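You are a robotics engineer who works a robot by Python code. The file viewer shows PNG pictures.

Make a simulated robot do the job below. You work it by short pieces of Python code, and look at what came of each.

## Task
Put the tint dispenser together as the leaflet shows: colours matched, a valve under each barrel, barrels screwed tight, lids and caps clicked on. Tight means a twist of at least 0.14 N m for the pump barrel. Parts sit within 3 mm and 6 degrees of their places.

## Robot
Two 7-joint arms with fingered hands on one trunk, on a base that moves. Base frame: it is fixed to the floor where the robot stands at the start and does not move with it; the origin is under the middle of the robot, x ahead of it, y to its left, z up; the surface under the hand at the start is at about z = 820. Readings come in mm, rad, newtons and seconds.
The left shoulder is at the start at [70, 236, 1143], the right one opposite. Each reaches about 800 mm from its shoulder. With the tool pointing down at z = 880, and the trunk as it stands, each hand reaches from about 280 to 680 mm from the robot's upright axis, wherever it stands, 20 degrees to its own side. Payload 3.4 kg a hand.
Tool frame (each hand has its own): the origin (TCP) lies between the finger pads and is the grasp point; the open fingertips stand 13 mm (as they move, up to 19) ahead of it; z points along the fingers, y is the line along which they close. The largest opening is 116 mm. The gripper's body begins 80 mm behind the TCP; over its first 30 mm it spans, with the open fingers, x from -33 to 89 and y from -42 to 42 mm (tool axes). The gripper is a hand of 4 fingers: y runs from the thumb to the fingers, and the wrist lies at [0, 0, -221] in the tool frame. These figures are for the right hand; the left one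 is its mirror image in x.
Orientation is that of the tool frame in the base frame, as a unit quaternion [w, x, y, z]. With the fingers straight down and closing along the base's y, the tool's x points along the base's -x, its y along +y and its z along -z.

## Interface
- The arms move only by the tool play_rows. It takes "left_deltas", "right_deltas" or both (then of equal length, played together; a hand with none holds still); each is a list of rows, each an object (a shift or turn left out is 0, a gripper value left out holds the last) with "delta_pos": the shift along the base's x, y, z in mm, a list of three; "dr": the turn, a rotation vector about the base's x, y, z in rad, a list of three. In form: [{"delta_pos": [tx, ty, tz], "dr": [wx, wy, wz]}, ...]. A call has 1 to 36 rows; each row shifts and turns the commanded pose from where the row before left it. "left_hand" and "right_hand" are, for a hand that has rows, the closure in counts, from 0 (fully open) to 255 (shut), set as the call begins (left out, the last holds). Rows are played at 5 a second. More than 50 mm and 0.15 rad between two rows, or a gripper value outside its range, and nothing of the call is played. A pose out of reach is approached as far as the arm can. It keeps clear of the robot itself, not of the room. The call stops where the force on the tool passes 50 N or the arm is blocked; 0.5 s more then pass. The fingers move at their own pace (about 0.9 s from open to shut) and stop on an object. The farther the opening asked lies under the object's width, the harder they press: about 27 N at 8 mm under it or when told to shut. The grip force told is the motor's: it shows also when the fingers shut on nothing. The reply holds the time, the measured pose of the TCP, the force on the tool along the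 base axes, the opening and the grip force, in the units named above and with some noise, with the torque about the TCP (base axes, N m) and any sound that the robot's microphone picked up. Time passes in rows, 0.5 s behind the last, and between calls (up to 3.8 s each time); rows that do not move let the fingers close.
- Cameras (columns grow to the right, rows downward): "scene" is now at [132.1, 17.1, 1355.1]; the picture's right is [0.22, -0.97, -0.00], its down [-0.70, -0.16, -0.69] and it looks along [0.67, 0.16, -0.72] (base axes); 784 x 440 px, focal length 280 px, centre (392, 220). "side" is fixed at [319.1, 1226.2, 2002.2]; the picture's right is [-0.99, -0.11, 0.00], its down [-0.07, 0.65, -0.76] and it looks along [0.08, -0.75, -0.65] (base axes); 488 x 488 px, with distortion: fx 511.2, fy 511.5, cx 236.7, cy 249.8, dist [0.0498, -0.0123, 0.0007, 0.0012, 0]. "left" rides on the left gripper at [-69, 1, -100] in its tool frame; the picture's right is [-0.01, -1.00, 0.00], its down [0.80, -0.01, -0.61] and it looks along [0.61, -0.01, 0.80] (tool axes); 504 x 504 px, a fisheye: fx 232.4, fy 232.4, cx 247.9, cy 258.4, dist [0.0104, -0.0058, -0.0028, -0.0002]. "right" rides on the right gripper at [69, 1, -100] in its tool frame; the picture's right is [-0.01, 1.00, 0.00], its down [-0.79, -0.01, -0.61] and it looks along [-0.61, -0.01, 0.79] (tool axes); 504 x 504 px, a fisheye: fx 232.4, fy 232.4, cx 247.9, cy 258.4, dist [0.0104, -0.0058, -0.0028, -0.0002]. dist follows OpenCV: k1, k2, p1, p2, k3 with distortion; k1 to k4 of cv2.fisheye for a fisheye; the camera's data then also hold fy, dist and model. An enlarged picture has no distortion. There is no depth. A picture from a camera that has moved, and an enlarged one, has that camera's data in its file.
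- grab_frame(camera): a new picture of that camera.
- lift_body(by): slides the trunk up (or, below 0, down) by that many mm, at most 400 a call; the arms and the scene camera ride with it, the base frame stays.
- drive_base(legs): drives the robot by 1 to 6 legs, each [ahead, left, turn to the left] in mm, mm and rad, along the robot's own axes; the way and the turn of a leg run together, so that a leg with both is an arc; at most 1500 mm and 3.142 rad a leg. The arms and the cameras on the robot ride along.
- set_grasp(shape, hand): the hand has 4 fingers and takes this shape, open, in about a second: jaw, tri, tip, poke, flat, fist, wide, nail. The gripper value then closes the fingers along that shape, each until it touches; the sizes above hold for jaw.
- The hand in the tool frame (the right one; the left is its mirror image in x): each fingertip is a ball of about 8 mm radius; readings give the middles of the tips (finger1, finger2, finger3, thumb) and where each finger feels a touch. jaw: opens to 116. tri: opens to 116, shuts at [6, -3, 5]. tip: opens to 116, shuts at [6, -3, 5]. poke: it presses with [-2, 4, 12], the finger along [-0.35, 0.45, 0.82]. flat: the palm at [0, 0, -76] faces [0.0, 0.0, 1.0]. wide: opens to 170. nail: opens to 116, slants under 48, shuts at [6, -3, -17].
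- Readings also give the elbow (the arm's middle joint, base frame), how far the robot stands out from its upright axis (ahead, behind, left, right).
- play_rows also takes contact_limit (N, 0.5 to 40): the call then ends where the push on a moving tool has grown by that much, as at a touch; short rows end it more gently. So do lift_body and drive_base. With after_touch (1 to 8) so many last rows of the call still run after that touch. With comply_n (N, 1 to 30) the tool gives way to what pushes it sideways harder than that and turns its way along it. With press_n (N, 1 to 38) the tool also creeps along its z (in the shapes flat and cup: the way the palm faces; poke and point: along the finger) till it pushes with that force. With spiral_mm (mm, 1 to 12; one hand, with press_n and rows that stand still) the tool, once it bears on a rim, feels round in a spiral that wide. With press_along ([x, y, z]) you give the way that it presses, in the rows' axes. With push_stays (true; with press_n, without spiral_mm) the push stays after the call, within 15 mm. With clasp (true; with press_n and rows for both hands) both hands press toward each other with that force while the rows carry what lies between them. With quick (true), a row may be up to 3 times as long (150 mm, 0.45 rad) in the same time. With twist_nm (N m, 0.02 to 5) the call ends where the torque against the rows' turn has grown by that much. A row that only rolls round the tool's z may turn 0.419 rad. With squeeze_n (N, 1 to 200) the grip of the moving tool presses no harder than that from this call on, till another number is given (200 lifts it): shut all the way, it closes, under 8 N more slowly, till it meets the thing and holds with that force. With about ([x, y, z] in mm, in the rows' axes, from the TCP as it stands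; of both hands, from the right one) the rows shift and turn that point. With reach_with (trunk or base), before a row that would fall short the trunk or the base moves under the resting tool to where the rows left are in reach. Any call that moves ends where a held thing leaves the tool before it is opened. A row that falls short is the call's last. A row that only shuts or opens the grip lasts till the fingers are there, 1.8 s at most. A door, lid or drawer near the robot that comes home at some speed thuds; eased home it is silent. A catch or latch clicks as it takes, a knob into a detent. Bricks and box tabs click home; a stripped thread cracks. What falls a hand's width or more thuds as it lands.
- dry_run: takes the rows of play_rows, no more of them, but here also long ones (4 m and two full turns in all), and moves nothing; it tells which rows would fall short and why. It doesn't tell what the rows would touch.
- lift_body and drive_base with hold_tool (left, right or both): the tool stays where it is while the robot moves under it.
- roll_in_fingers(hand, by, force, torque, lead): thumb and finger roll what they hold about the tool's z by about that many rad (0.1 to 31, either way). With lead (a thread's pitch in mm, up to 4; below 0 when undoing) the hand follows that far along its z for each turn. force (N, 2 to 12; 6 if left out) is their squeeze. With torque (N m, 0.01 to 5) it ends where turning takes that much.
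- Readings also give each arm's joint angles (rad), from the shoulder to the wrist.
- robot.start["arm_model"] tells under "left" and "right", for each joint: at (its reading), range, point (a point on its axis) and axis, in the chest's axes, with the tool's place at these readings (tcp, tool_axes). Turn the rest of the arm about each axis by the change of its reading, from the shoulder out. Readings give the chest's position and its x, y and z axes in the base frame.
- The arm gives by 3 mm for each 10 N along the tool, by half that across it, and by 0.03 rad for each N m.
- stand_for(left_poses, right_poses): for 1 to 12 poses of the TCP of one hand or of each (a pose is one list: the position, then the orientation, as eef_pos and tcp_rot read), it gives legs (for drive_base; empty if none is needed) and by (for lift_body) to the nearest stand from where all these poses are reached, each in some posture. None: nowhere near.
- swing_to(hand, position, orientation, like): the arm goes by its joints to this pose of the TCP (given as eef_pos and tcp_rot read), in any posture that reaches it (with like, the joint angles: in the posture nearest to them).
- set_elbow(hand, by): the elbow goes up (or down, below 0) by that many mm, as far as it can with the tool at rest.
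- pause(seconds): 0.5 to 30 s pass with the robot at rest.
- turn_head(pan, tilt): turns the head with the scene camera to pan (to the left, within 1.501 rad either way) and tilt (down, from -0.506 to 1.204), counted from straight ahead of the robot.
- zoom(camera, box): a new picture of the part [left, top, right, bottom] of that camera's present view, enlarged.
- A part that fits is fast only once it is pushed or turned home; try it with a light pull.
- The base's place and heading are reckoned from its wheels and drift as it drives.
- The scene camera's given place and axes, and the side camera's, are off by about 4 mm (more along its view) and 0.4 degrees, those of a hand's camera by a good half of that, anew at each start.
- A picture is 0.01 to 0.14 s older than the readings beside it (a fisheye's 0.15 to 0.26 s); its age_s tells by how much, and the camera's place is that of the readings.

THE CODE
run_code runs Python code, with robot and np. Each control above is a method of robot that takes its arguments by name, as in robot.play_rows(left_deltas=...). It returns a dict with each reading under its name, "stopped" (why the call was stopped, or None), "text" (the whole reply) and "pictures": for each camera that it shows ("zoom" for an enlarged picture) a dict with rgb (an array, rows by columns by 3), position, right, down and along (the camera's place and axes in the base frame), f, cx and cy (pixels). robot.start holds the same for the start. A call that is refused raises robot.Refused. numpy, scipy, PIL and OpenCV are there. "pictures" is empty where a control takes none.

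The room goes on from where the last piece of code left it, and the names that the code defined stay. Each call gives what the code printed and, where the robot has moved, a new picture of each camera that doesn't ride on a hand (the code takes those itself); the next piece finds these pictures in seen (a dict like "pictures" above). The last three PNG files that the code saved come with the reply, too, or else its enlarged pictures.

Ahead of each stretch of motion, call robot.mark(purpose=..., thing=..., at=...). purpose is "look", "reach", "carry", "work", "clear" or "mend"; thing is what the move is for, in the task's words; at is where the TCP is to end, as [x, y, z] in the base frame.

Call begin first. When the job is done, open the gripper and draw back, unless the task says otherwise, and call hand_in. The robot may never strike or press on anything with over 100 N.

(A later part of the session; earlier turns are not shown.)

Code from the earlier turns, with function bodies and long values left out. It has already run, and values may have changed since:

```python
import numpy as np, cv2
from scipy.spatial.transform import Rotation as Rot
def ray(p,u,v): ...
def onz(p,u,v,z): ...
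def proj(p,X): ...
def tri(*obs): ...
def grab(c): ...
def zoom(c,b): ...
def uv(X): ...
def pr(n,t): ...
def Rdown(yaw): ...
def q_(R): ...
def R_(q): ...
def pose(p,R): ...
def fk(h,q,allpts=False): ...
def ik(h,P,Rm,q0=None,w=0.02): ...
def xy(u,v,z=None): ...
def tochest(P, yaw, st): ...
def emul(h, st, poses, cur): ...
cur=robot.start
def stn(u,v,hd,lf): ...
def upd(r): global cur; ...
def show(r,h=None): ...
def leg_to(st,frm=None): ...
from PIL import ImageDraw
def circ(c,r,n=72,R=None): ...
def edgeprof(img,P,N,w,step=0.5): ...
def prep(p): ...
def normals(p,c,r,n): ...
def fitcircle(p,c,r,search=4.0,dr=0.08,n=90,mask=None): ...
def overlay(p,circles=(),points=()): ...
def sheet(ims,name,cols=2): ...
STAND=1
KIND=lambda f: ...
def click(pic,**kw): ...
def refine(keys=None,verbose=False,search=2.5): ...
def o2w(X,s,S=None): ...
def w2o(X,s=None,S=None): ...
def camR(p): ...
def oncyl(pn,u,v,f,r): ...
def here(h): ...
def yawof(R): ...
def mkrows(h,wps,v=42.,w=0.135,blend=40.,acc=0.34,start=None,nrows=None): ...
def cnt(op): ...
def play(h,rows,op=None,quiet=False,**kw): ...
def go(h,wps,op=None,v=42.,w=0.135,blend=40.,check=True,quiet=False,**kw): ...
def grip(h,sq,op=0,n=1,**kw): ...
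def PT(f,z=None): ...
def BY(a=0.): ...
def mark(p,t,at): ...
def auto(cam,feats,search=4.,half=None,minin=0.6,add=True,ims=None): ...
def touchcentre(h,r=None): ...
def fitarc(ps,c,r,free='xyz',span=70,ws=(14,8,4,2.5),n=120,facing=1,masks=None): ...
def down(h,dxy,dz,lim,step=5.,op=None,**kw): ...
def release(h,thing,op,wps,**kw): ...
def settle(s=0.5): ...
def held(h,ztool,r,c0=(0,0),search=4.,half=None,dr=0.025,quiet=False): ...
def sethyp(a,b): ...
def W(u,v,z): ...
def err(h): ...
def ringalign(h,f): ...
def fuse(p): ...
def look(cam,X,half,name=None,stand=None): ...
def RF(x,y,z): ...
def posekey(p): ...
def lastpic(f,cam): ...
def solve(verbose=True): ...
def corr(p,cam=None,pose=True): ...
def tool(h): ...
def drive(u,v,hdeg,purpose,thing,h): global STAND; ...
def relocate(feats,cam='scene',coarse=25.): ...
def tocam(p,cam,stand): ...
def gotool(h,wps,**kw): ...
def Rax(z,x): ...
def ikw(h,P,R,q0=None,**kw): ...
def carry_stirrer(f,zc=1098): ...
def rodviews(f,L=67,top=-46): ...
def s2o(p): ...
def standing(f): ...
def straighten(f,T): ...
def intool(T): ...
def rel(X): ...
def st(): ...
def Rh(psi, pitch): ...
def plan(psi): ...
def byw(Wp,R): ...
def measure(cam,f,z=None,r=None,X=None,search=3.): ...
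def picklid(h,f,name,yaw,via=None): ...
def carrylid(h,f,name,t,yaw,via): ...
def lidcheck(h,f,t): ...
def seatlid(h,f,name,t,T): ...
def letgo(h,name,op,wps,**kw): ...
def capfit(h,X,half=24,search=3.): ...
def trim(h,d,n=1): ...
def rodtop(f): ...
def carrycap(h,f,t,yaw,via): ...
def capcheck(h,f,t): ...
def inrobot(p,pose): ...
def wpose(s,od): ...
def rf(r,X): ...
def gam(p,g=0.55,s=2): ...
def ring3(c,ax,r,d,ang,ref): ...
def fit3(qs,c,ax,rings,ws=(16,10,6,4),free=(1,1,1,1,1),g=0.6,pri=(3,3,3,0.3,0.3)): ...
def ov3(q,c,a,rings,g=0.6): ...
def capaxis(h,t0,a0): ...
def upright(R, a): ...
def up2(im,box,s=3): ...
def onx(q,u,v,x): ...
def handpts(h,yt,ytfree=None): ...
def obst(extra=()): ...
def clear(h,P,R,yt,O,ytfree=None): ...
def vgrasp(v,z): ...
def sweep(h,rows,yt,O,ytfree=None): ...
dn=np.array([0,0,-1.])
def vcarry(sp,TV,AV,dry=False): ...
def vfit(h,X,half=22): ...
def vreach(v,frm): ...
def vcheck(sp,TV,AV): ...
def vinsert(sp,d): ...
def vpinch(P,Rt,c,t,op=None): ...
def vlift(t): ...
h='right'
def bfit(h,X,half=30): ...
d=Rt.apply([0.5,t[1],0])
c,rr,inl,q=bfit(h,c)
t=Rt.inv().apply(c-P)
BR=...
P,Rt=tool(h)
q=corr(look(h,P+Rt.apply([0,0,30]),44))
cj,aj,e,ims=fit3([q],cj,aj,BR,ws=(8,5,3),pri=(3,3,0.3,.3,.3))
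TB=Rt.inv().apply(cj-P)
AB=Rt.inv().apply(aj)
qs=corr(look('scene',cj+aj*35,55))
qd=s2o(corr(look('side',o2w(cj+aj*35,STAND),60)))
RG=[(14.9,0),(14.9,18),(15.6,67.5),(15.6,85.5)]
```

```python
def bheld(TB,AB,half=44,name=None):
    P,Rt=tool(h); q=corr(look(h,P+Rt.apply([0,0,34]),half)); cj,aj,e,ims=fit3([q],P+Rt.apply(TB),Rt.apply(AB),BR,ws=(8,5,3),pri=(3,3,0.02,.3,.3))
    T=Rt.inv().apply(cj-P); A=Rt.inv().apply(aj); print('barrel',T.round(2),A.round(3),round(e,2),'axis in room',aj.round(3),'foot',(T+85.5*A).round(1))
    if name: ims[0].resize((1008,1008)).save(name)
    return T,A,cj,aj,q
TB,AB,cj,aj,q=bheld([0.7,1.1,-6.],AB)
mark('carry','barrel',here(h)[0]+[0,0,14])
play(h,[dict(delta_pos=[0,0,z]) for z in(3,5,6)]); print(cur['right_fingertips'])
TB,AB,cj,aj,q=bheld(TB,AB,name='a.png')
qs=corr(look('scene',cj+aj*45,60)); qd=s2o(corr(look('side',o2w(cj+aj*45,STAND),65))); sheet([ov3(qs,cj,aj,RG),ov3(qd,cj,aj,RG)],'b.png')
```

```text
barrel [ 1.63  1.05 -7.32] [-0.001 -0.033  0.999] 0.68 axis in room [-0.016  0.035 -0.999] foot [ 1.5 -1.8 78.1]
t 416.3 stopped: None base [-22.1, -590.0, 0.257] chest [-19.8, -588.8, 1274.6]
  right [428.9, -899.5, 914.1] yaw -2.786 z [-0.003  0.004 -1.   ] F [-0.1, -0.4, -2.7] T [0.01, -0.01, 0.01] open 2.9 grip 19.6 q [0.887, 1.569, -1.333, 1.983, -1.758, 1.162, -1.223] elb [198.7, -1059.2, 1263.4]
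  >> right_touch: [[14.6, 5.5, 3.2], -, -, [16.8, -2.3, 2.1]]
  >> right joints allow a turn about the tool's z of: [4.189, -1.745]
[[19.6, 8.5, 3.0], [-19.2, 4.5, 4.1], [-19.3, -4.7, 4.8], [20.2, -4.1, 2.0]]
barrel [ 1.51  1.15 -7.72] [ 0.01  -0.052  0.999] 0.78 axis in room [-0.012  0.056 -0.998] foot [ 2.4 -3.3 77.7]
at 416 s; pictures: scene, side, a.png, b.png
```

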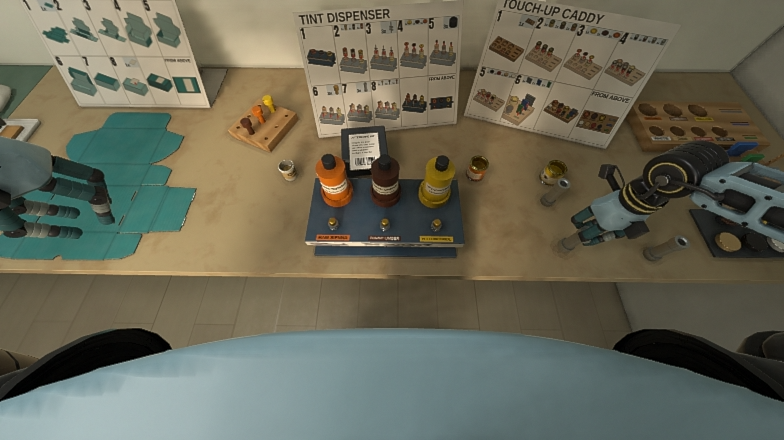

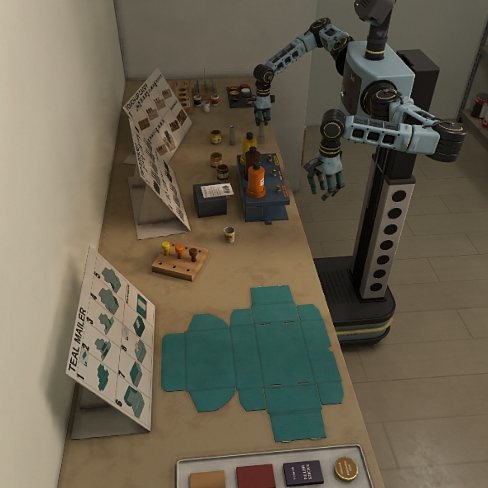

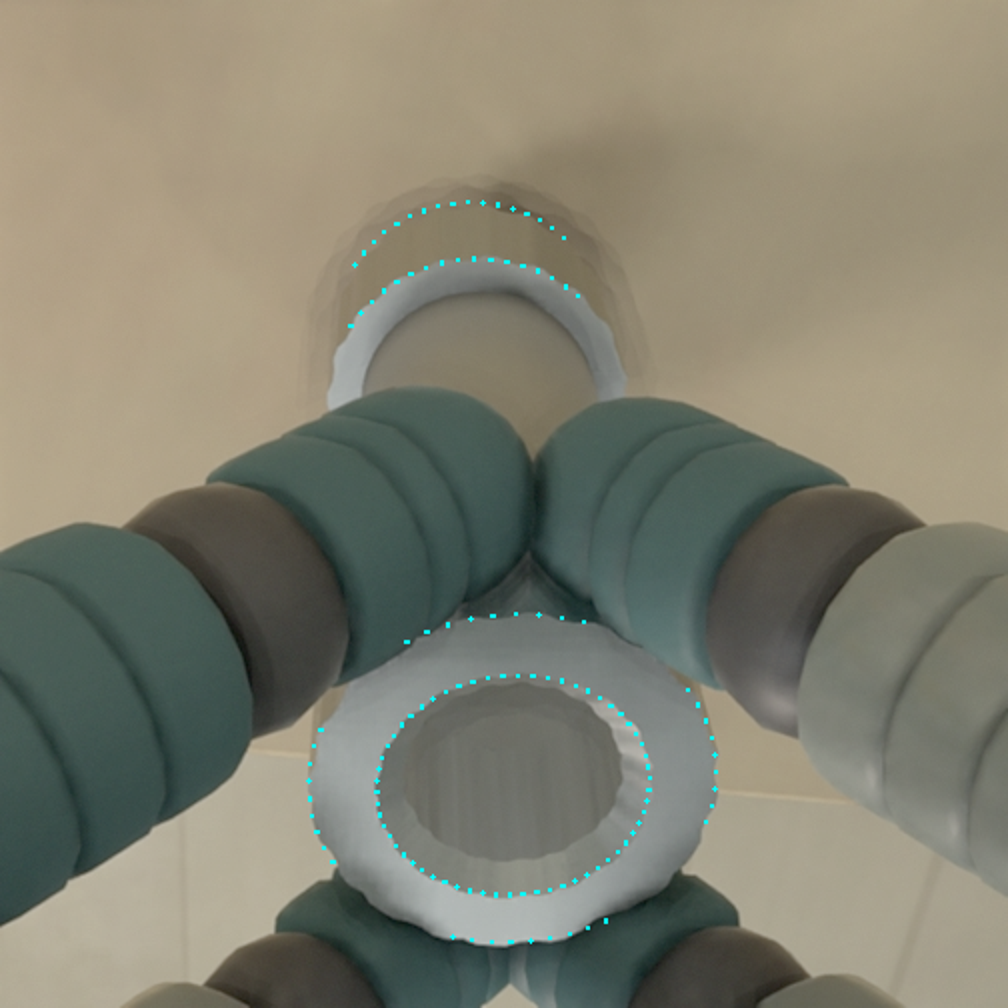

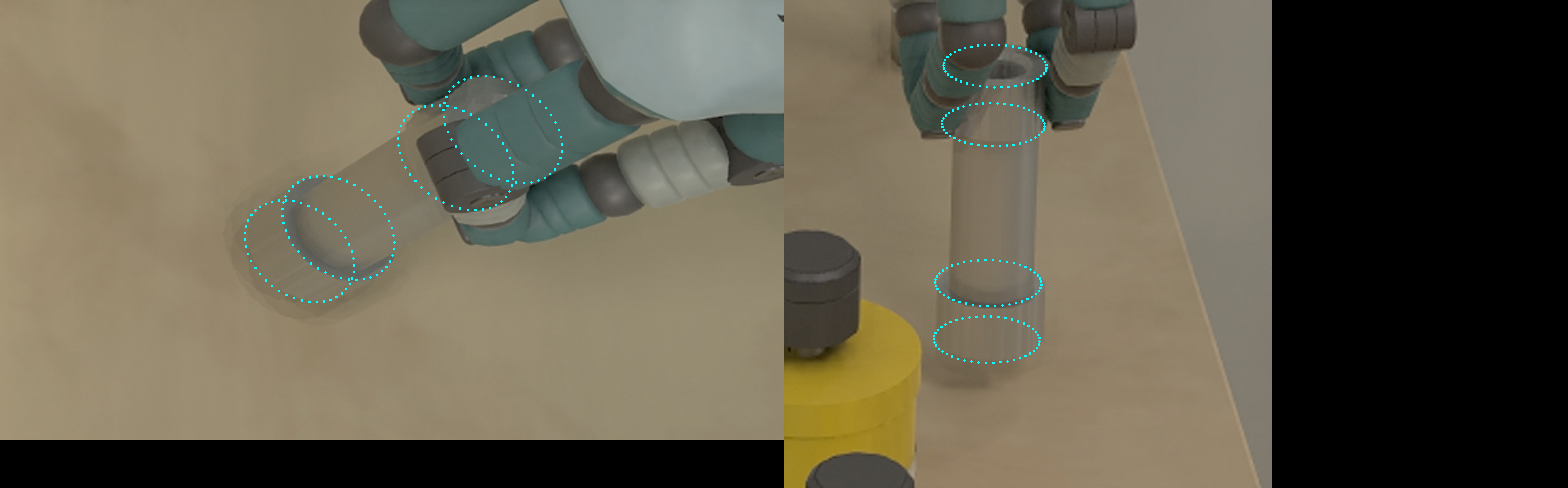

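```python
def qtrace(rows):
    P,R=here(h); q=cur[h+'_joint angles']
    for r in rows:
        P=P+r.get('delta_pos',[0,0,0]); R=Rot.from_rotvec(r.get('dr',[0,0,0]))*R; q,e,el=ikw(h,P,R,q)
    return q.round(2)
def bcarry(sp,TB,AB,yaw,via=(),extra=()):
    P,R0=here(h); dd=tool(h)[0]-P; R=upright(Rdown(yaw),AB); S=PT(sp)
    g=np.r_[S[:2],944]-R.apply(TB+85.5*AB)-dd; y0=3.5
    wps=[(np.r_[P[:2],1005],Rdown(y0+0.45),45)]+list(via)+[(W(240,-760,1046),Rdown(y0+1.5),60),(np.r_[g[:2],1046],R,20),(g,R)]
    rows=mkrows(h,wps,v=36,w=0.135); tx=robot.dry_run(right_deltas=rows)['text']; O=obst(extra); sw=sweep(h,rows,9,O)
    O2=O+[('valve',PT(s)[:2],10.5,911,938.3) for s in('spO','spB','spY')]+[('deck',W(u,v,0)[:2],60,820,911) for u in(270,320) for v in(-430,-540,-650)]
    Pp,Rr=here(h); vm=[]
    for r in rows:
        Pp=Pp+r['delta_pos']; Rr=Rot.from_rotvec(r['dr'])*Rr; m=1e9
        for dpt in(0,30,60,85.5):
            X=Pp+dd+Rr.apply(TB+AB*dpt)
            for nm,c,rr,z0,z1 in O2: m=min(m,np.hypot(max(np.hypot(*(X[:2]-c))-rr-16,0),max(z0-X[2],X[2]-z1,0)))
        vm.append(round(m))
    print(len(rows),tx[:200].split('\n')[0],min(sw),vm,qtrace(rows))
    if not tx.startswith('every row') or min(sw)[0]<8 or min(vm[:-3])<14: return False
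    mark('carry','barrel',g-[0,0,25]); play(h,rows,quiet=True); settle(); show(cur,h); return True
def bcheck(sp,TB,AB):
    TB,AB,cj,aj,q=bheld(TB,AB); S=PT(sp)
    q=corr(look(h,S+[0,0,12],34)); qs=corr(look('scene',S+[0,0,22],40)); qd=s2o(corr(look('side',o2w(S+[0,0,50],STAND),70)))
    cs,_,e1,i1=fit3([q],S,dn,[(10.5,0,-50,50),(10.5,15.3,-60,60)],ws=(10,6,3),free=(1,1,0,0,0))
    foot=cj+85.5*aj; print('spigot seen - model',(cs-S).round(1),round(e1,2),'foot - spigot (hand pose)',(foot-S).round(1),'(seen)',(foot-cs).round(1))
    out=[]
    for qq,c0 in((q,cs),(qs,S),(qd,S)):
        b=ov3(qq,cj,aj,[(15.6,67.5),(15.6,85.5),(14.9,18)]); dd_=ImageDraw.Draw(b)
        for z in(0,-15.3):
            for u,v in proj(qq,circ(c0+[0,0,z],10.5,36)): dd_.ellipse([u-.7,v-.7,u+.7,v+.7],fill=(255,0,255))
        out.append(b)
    out[0].resize((1008,1008)).save('a.png'); sheet([up2(out[1],(180,0,620,440),2),up2(out[2],(20,0,470,488),2)],'b.png')
    return TB,AB,cj,aj,foot-cs,q,qs,qd
BARO=[(f,PT(f)[:2],16,820,906) for f in('bar2','bar3')]
if bcarry('spO',TB,AB,6.1,extra=BARO): TB,AB,cj,aj,d,q,qs,qd=bcheck('spO',TB,AB)
```

```text
24 every row is in reach (22.1, 'canO') [102, 102, 102, 103, 106, 112, 122, 136, 131, 110, 90, 73, 60, 47, 30, 30, 34, 31, 30, 31, 33, 29, 16, 6] [ 1.34 -0.07 -1.45  1.49 -1.84  1.64 -2.74]
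t 422.8 stopped: None base [-22.1, -590.0, 0.257] chest [-19.9, -585.1, 1274.2]
  right [314.0, -375.4, 1023.3] yaw -0.178 z [ 0.018  0.049 -0.999] F [-0.7, 0.2, -0.3] T [0.03, 0.01, -0.01] open 1.2 grip 20.1 q [1.365, -0.059, -1.471, 1.515, -1.813, 1.623, -2.73] elb [351.1, -691.1, 1223.8]
  >> left_mean force: [0.19, 0.04, -0.26]
  >> right_mean force: [0.21, -0.33, -0.49]
barrel [ 1.53  1.46 -7.7 ] [ 0.008 -0.06   0.998] 0.66 axis in room [-0.001 -0.008 -1.   ] foot [ 2.2 -3.6 77.6]
spigot seen - model [1.  0.5 0. ] 1.05 foot - spigot (hand pose) [ 1.4 -1.6 18.8] (seen) [ 0.4 -2.1 18.8]
at 423 s; pictures: scene, side, a.png, b.png
```

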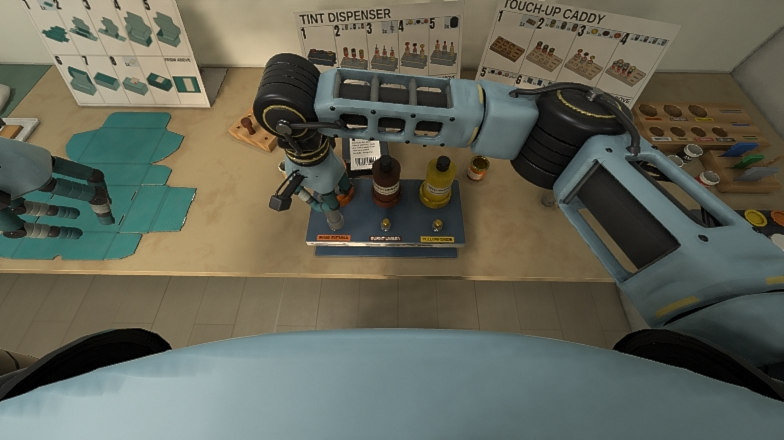

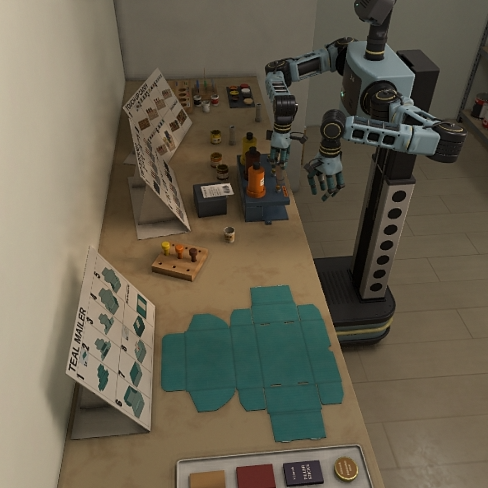

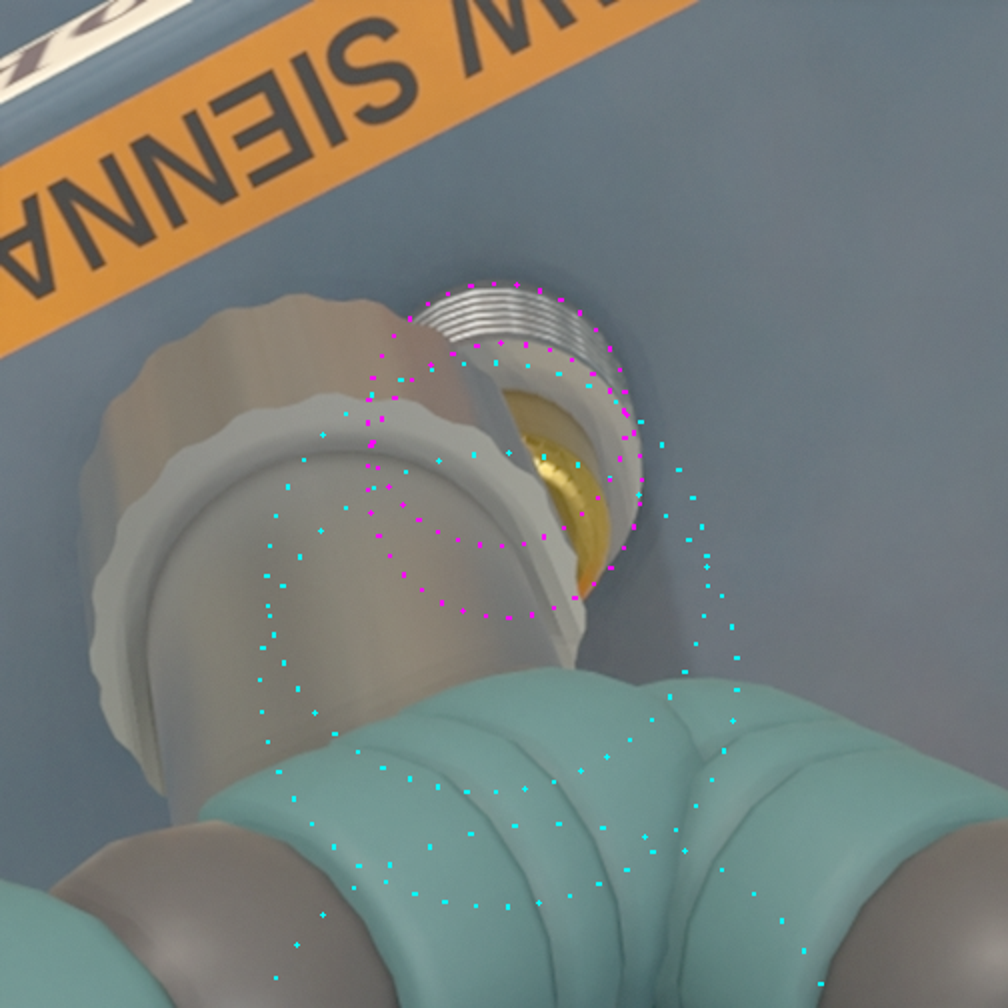

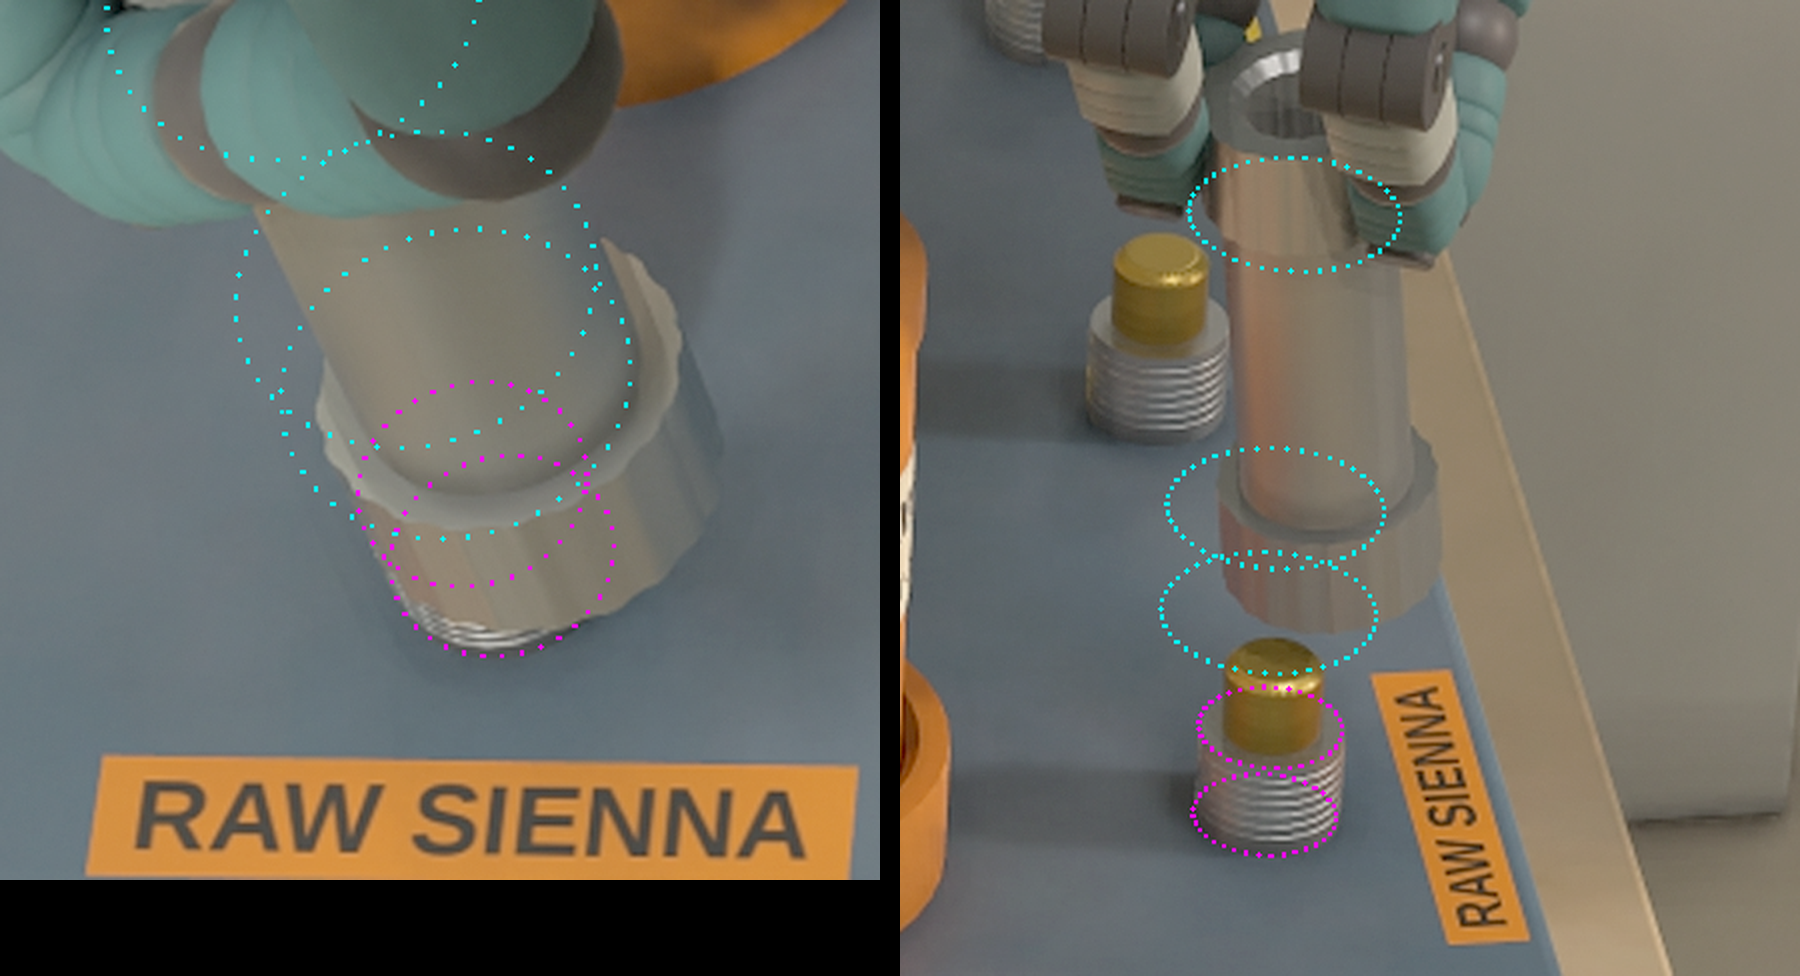

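```python
print(cur['right_fingertips'],cur.get('right_touch'))
P,Rt=tool(h); S=PT('spO')
qh=corr(look(h,P+Rt.apply([0,-5,34]),48)); qs=corr(look('scene',S+[0,-5,30],45)); qd=s2o(corr(look('side',o2w(S+[0,-5,55],STAND),70)))
f0=tri((qs,*[ (180+ 545/2),(0+470/2)]),(qd,20+(1335-900)/2,575/2)) if False else None
a0=Rt.apply([0.06,-0.20,1.]); a0/=np.linalg.norm(a0)
rings=[r+(0,) for r in BR]+[(15.6,67.5,-80,80,1),(15.6,85.5,-70,70,1),(15.6,67.5,-80,80,2),(15.6,85.5,-70,70,2)]
cj,aj,e,ims=fit3([qh,qs,qd],P+Rt.apply([1.2,3,-7.5]),a0,rings,ws=(24,16,10,6,4),pri=(3,3,3,.3,.3))
TB=Rt.inv().apply(cj-P); AB=Rt.inv().apply(aj); print(TB.round(2),AB.round(3),e,aj.round(3),'foot - spigot',(cj+85.5*aj-S).round(1))
ims[0].resize((1008,1008)).save('a.png'); sheet([up2(ims[1],(180,0,620,440),2),up2(ims[2],(20,0,470,488),2)],'b.png')
```

```text
[[19.5, 7.5, 3.6], [-18.9, 4.9, 3.7], [-19.3, -4.7, 4.8], [20.1, 1.1, -1.4]] None
[ 1.4   4.43 -7.58] [ 0.078 -0.249  0.965] 0.9460498934220741 [-0.104 -0.184 -0.977] foot - spigot [ -6.8 -13.7  20.7]
at 423 s; pictures: a.png, b.png
```

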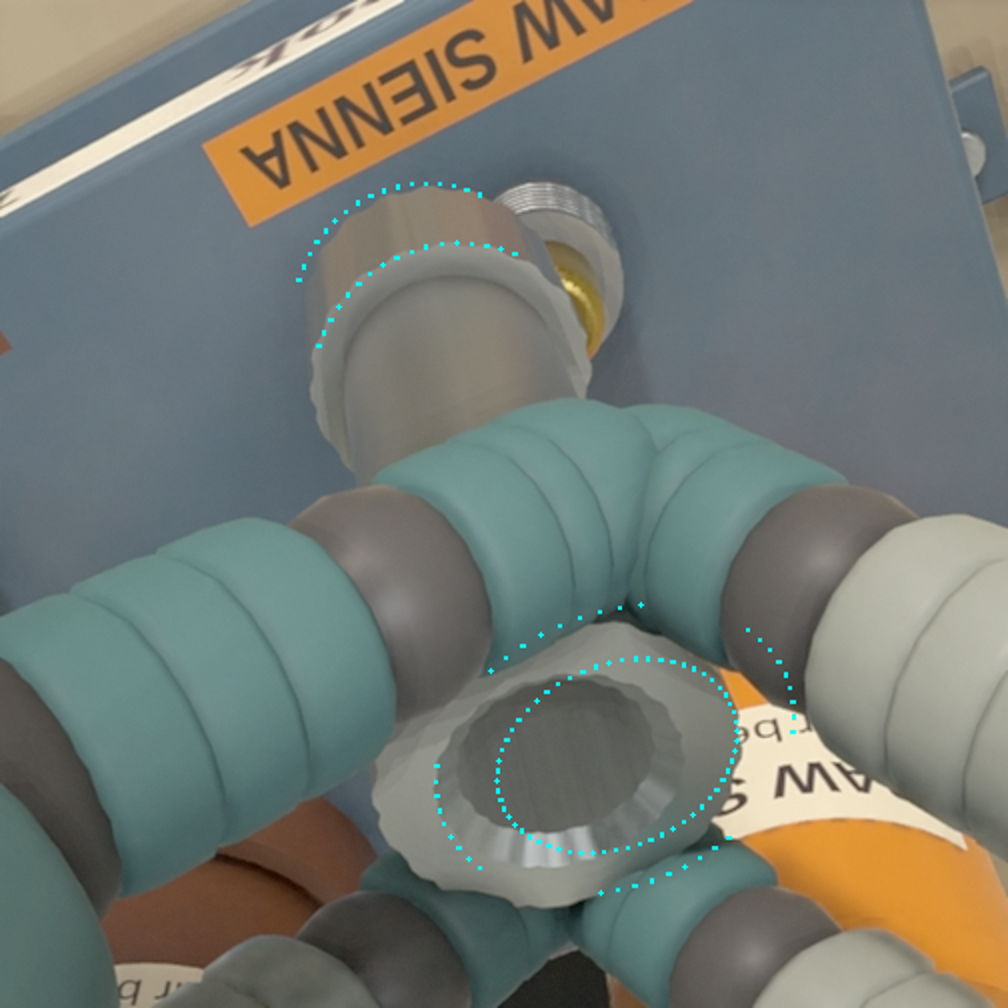

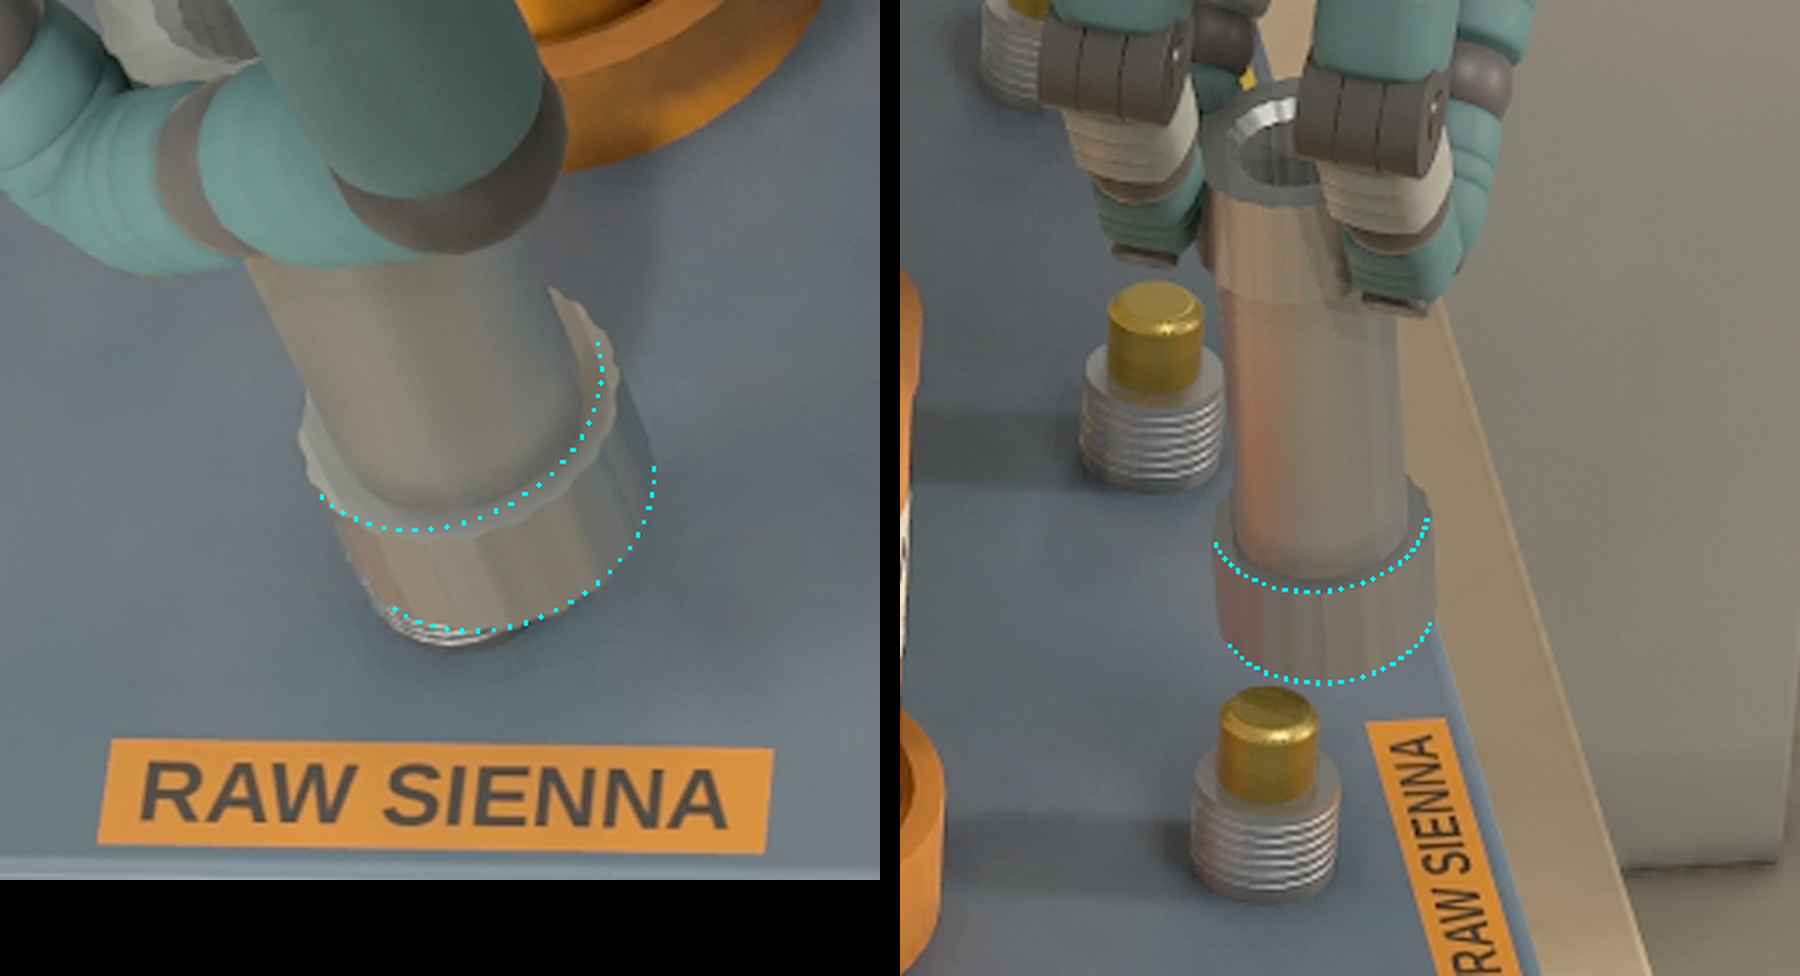

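```python
a0=Rt.apply([0.08,-0.19,1.]); a0/=np.linalg.norm(a0)
rings=[(14.75,0,160,200,0),(9.9,0,0,357,0),(15.6,67.5,-70,70,0),(15.6,85.5,-60,60,0),(15.6,67.5,-80,80,1),(15.6,85.5,-70,70,1),(15.6,67.5,-80,80,2),(15.6,85.5,-70,70,2)]
cj,aj,e,ims=fit3([qh,qs,qd],P+Rt.apply([1.2,0.3,-7.5]),a0,rings,ws=(8,6,4),pri=(3,3,3,.3,.3))
TB=Rt.inv().apply(cj-P); AB=Rt.inv().apply(aj); print(TB.round(2),AB.round(3),e,aj.round(3),'foot - spigot',(cj+85.5*aj-S).round(1))
ims[0].resize((1008,1008)).save('a.png'); sheet([up2(ims[1],(180,0,620,440),2),up2(ims[2],(20,0,470,488),2)],'b.png')
R1=upright(Rt,AB); 
for zf in(944,924,912): print(zf,clear(h,np.r_[S[:2],zf]-R1.apply(TB+85.5*AB),R1,9,obst()),clear(h,np.r_[S[:2],zf]-R1.apply(TB+85.5*AB),R1,20,obst()))
```

```text
[ 0.22 -0.3  -7.75] [ 0.092 -0.185  0.978] 1.2725606459197332 [-0.106 -0.118 -0.987] foot - spigot [ -6.6 -12.9  19.8]
944 (23.8, 'canO') (21.9, 'canO')
924 (21.0, 'canO') (19.1, 'canO')
912 (20.0, 'canO') (19.1, 'canO')
at 423 s; pictures: a.png, b.png
```

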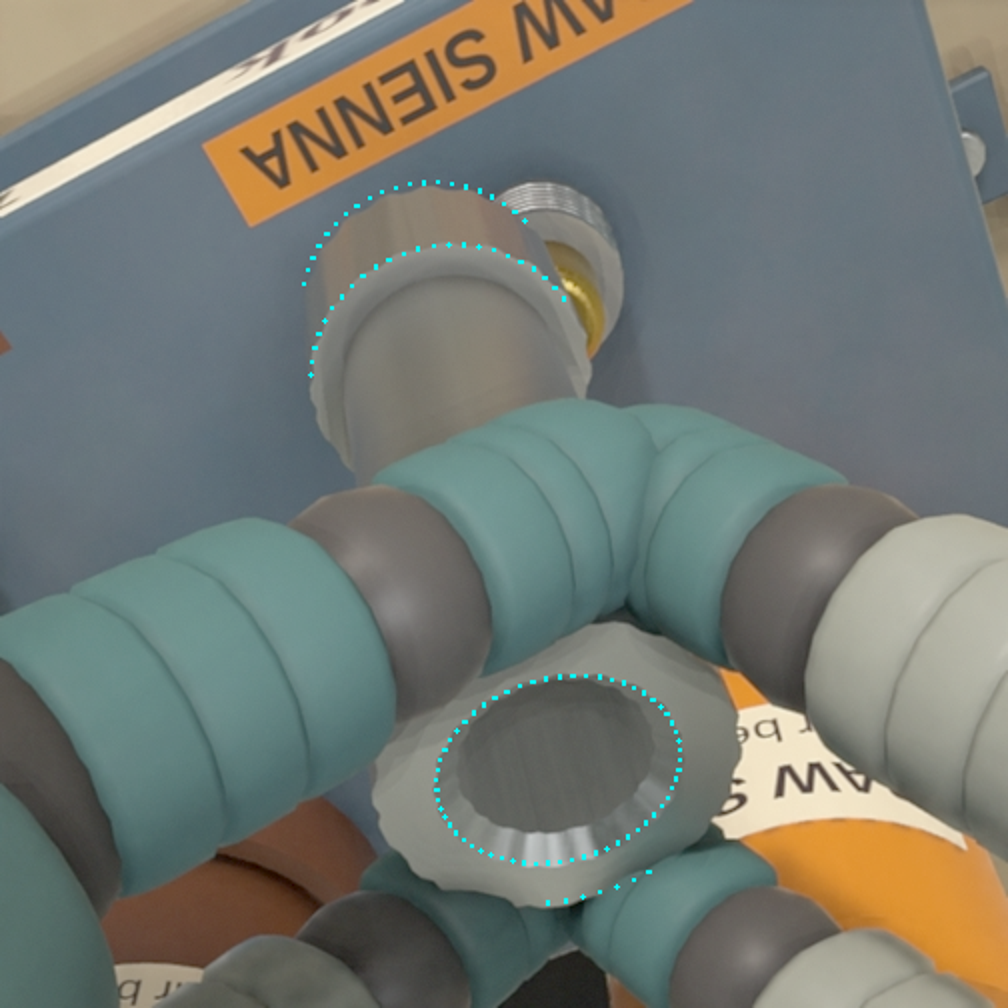

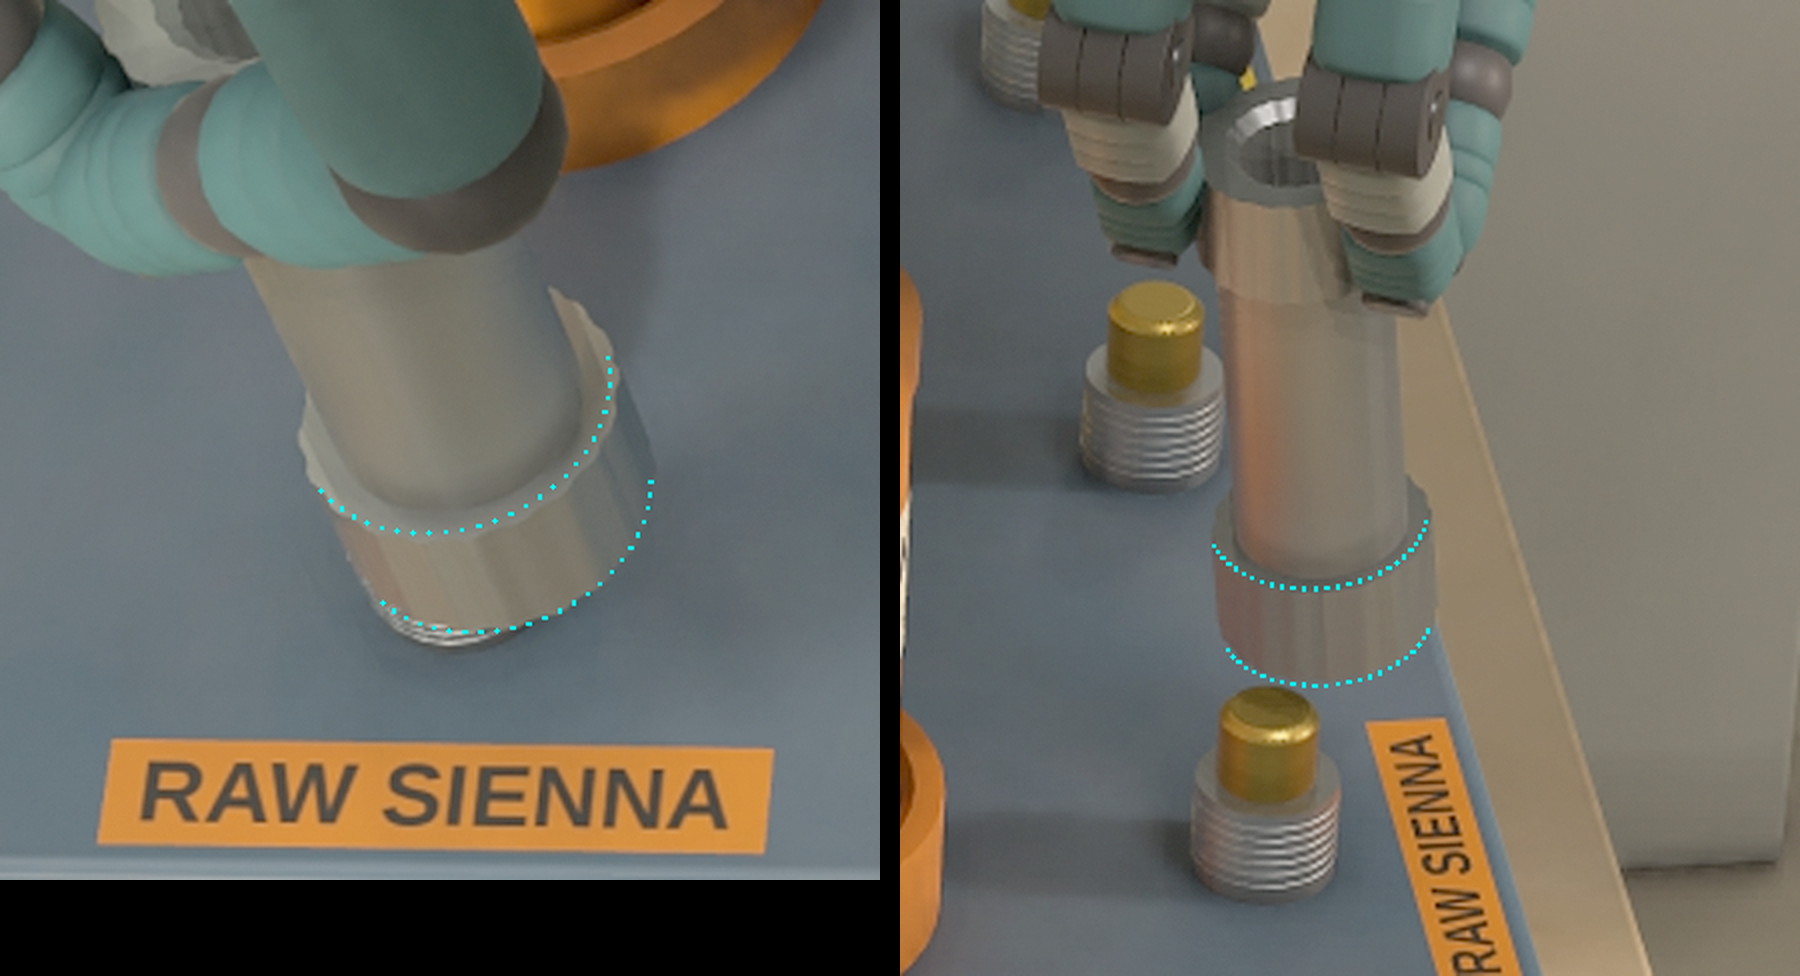

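```python
def bfit3(sp,TB,AB,ws=(10,6,4),pics=True):
    P,Rt=tool(h); S=PT(sp); X=P+Rt.apply(TB+AB*40)
    qh=corr(look(h,X,48)); qs=corr(look('scene',P+Rt.apply(TB+AB*80),42)); qd=s2o(corr(look('side',o2w(P+Rt.apply(TB+AB*55),STAND),70)))
    rings=[(9.9,0,0,357,0),(15.8,68,-70,70,0),(15.8,85.5,-60,60,0),(15.8,68,-80,80,1),(15.8,85.5,-70,70,1),(15.8,68,-80,80,2),(15.8,85.5,-70,70,2)]
    cj,aj,e,ims=fit3([qh,qs,qd],P+Rt.apply(TB),Rt.apply(AB),rings,ws=ws,pri=(3,3,1,.3,.3))
    T=Rt.inv().apply(cj-P); A=Rt.inv().apply(aj); d=cj+85.5*aj-S; print(T.round(2),A.round(3),round(e,2),'axis',aj.round(3),'foot - spigot',d.round(1),cur['right_fingertips'])
    for im,qq in zip(ims,(qh,qs,qd)):
        dd_=ImageDraw.Draw(im)
        for u,v in proj(qq,circ(S-[0,0,15.3],10.5,36)): dd_.ellipse([u-.7,v-.7,u+.7,v+.7],fill=(255,0,255))
    if pics: ims[0].resize((1008,1008)).save('a.png'); sheet([up2(ims[1],(180,0,620,440),2),up2(ims[2],(20,0,470,488),2)],'b.png')
    return T,A,cj,aj,d
def blevel(sp,cj,aj,zf,n=3):
    P,Rt=tool(h); P0,R0=here(h); dR=Rot.from_rotvec(np.cross(aj,dn)); foot=cj+85.5*aj
    Pn=np.r_[PT(sp)[:2],zf]+dR.apply(P-foot)
    return go(h,[(P0+Pn-P,dR*R0)],v=8,w=0.06,quiet=True)
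mark('mend','barrel',np.r_[S[:2],1020])
blevel('spO',cj,aj,943); show(cur,h)
TB,AB,cj,aj,d=bfit3('spO',TB,AB)
```

```text
t 424.3 stopped: None base [-22.1, -590.0, 0.257] chest [-20.0, -585.1, 1274.2]
  right [312.6, -369.8, 1020.7] yaw -0.169 z [ 0.119  0.165 -0.979] F [0.1, 0.4, -0.6] T [0.05, 0.02, 0.02] open 1.2 grip 19.9 q [1.361, 0.002, -1.508, 1.67, -1.943, 1.531, -2.634] elb [357.4, -703.9, 1221.2]
  >> right joints allow a turn about the tool's z of: [4.363, -0.349]
[ 0.81 -0.25 -8.72] [ 0.083 -0.191  0.978] 0.94 axis [ 0.003 -0.008 -1.   ] foot - spigot [-0.6  0.4 16.7] [[19.5, 7.5, 3.6], [-18.9, 4.9, 3.7], [-19.3, -4.7, 4.8], [20.1, 1.1, -1.4]]
at 424 s; pictures: scene, side, a.png, b.png
```

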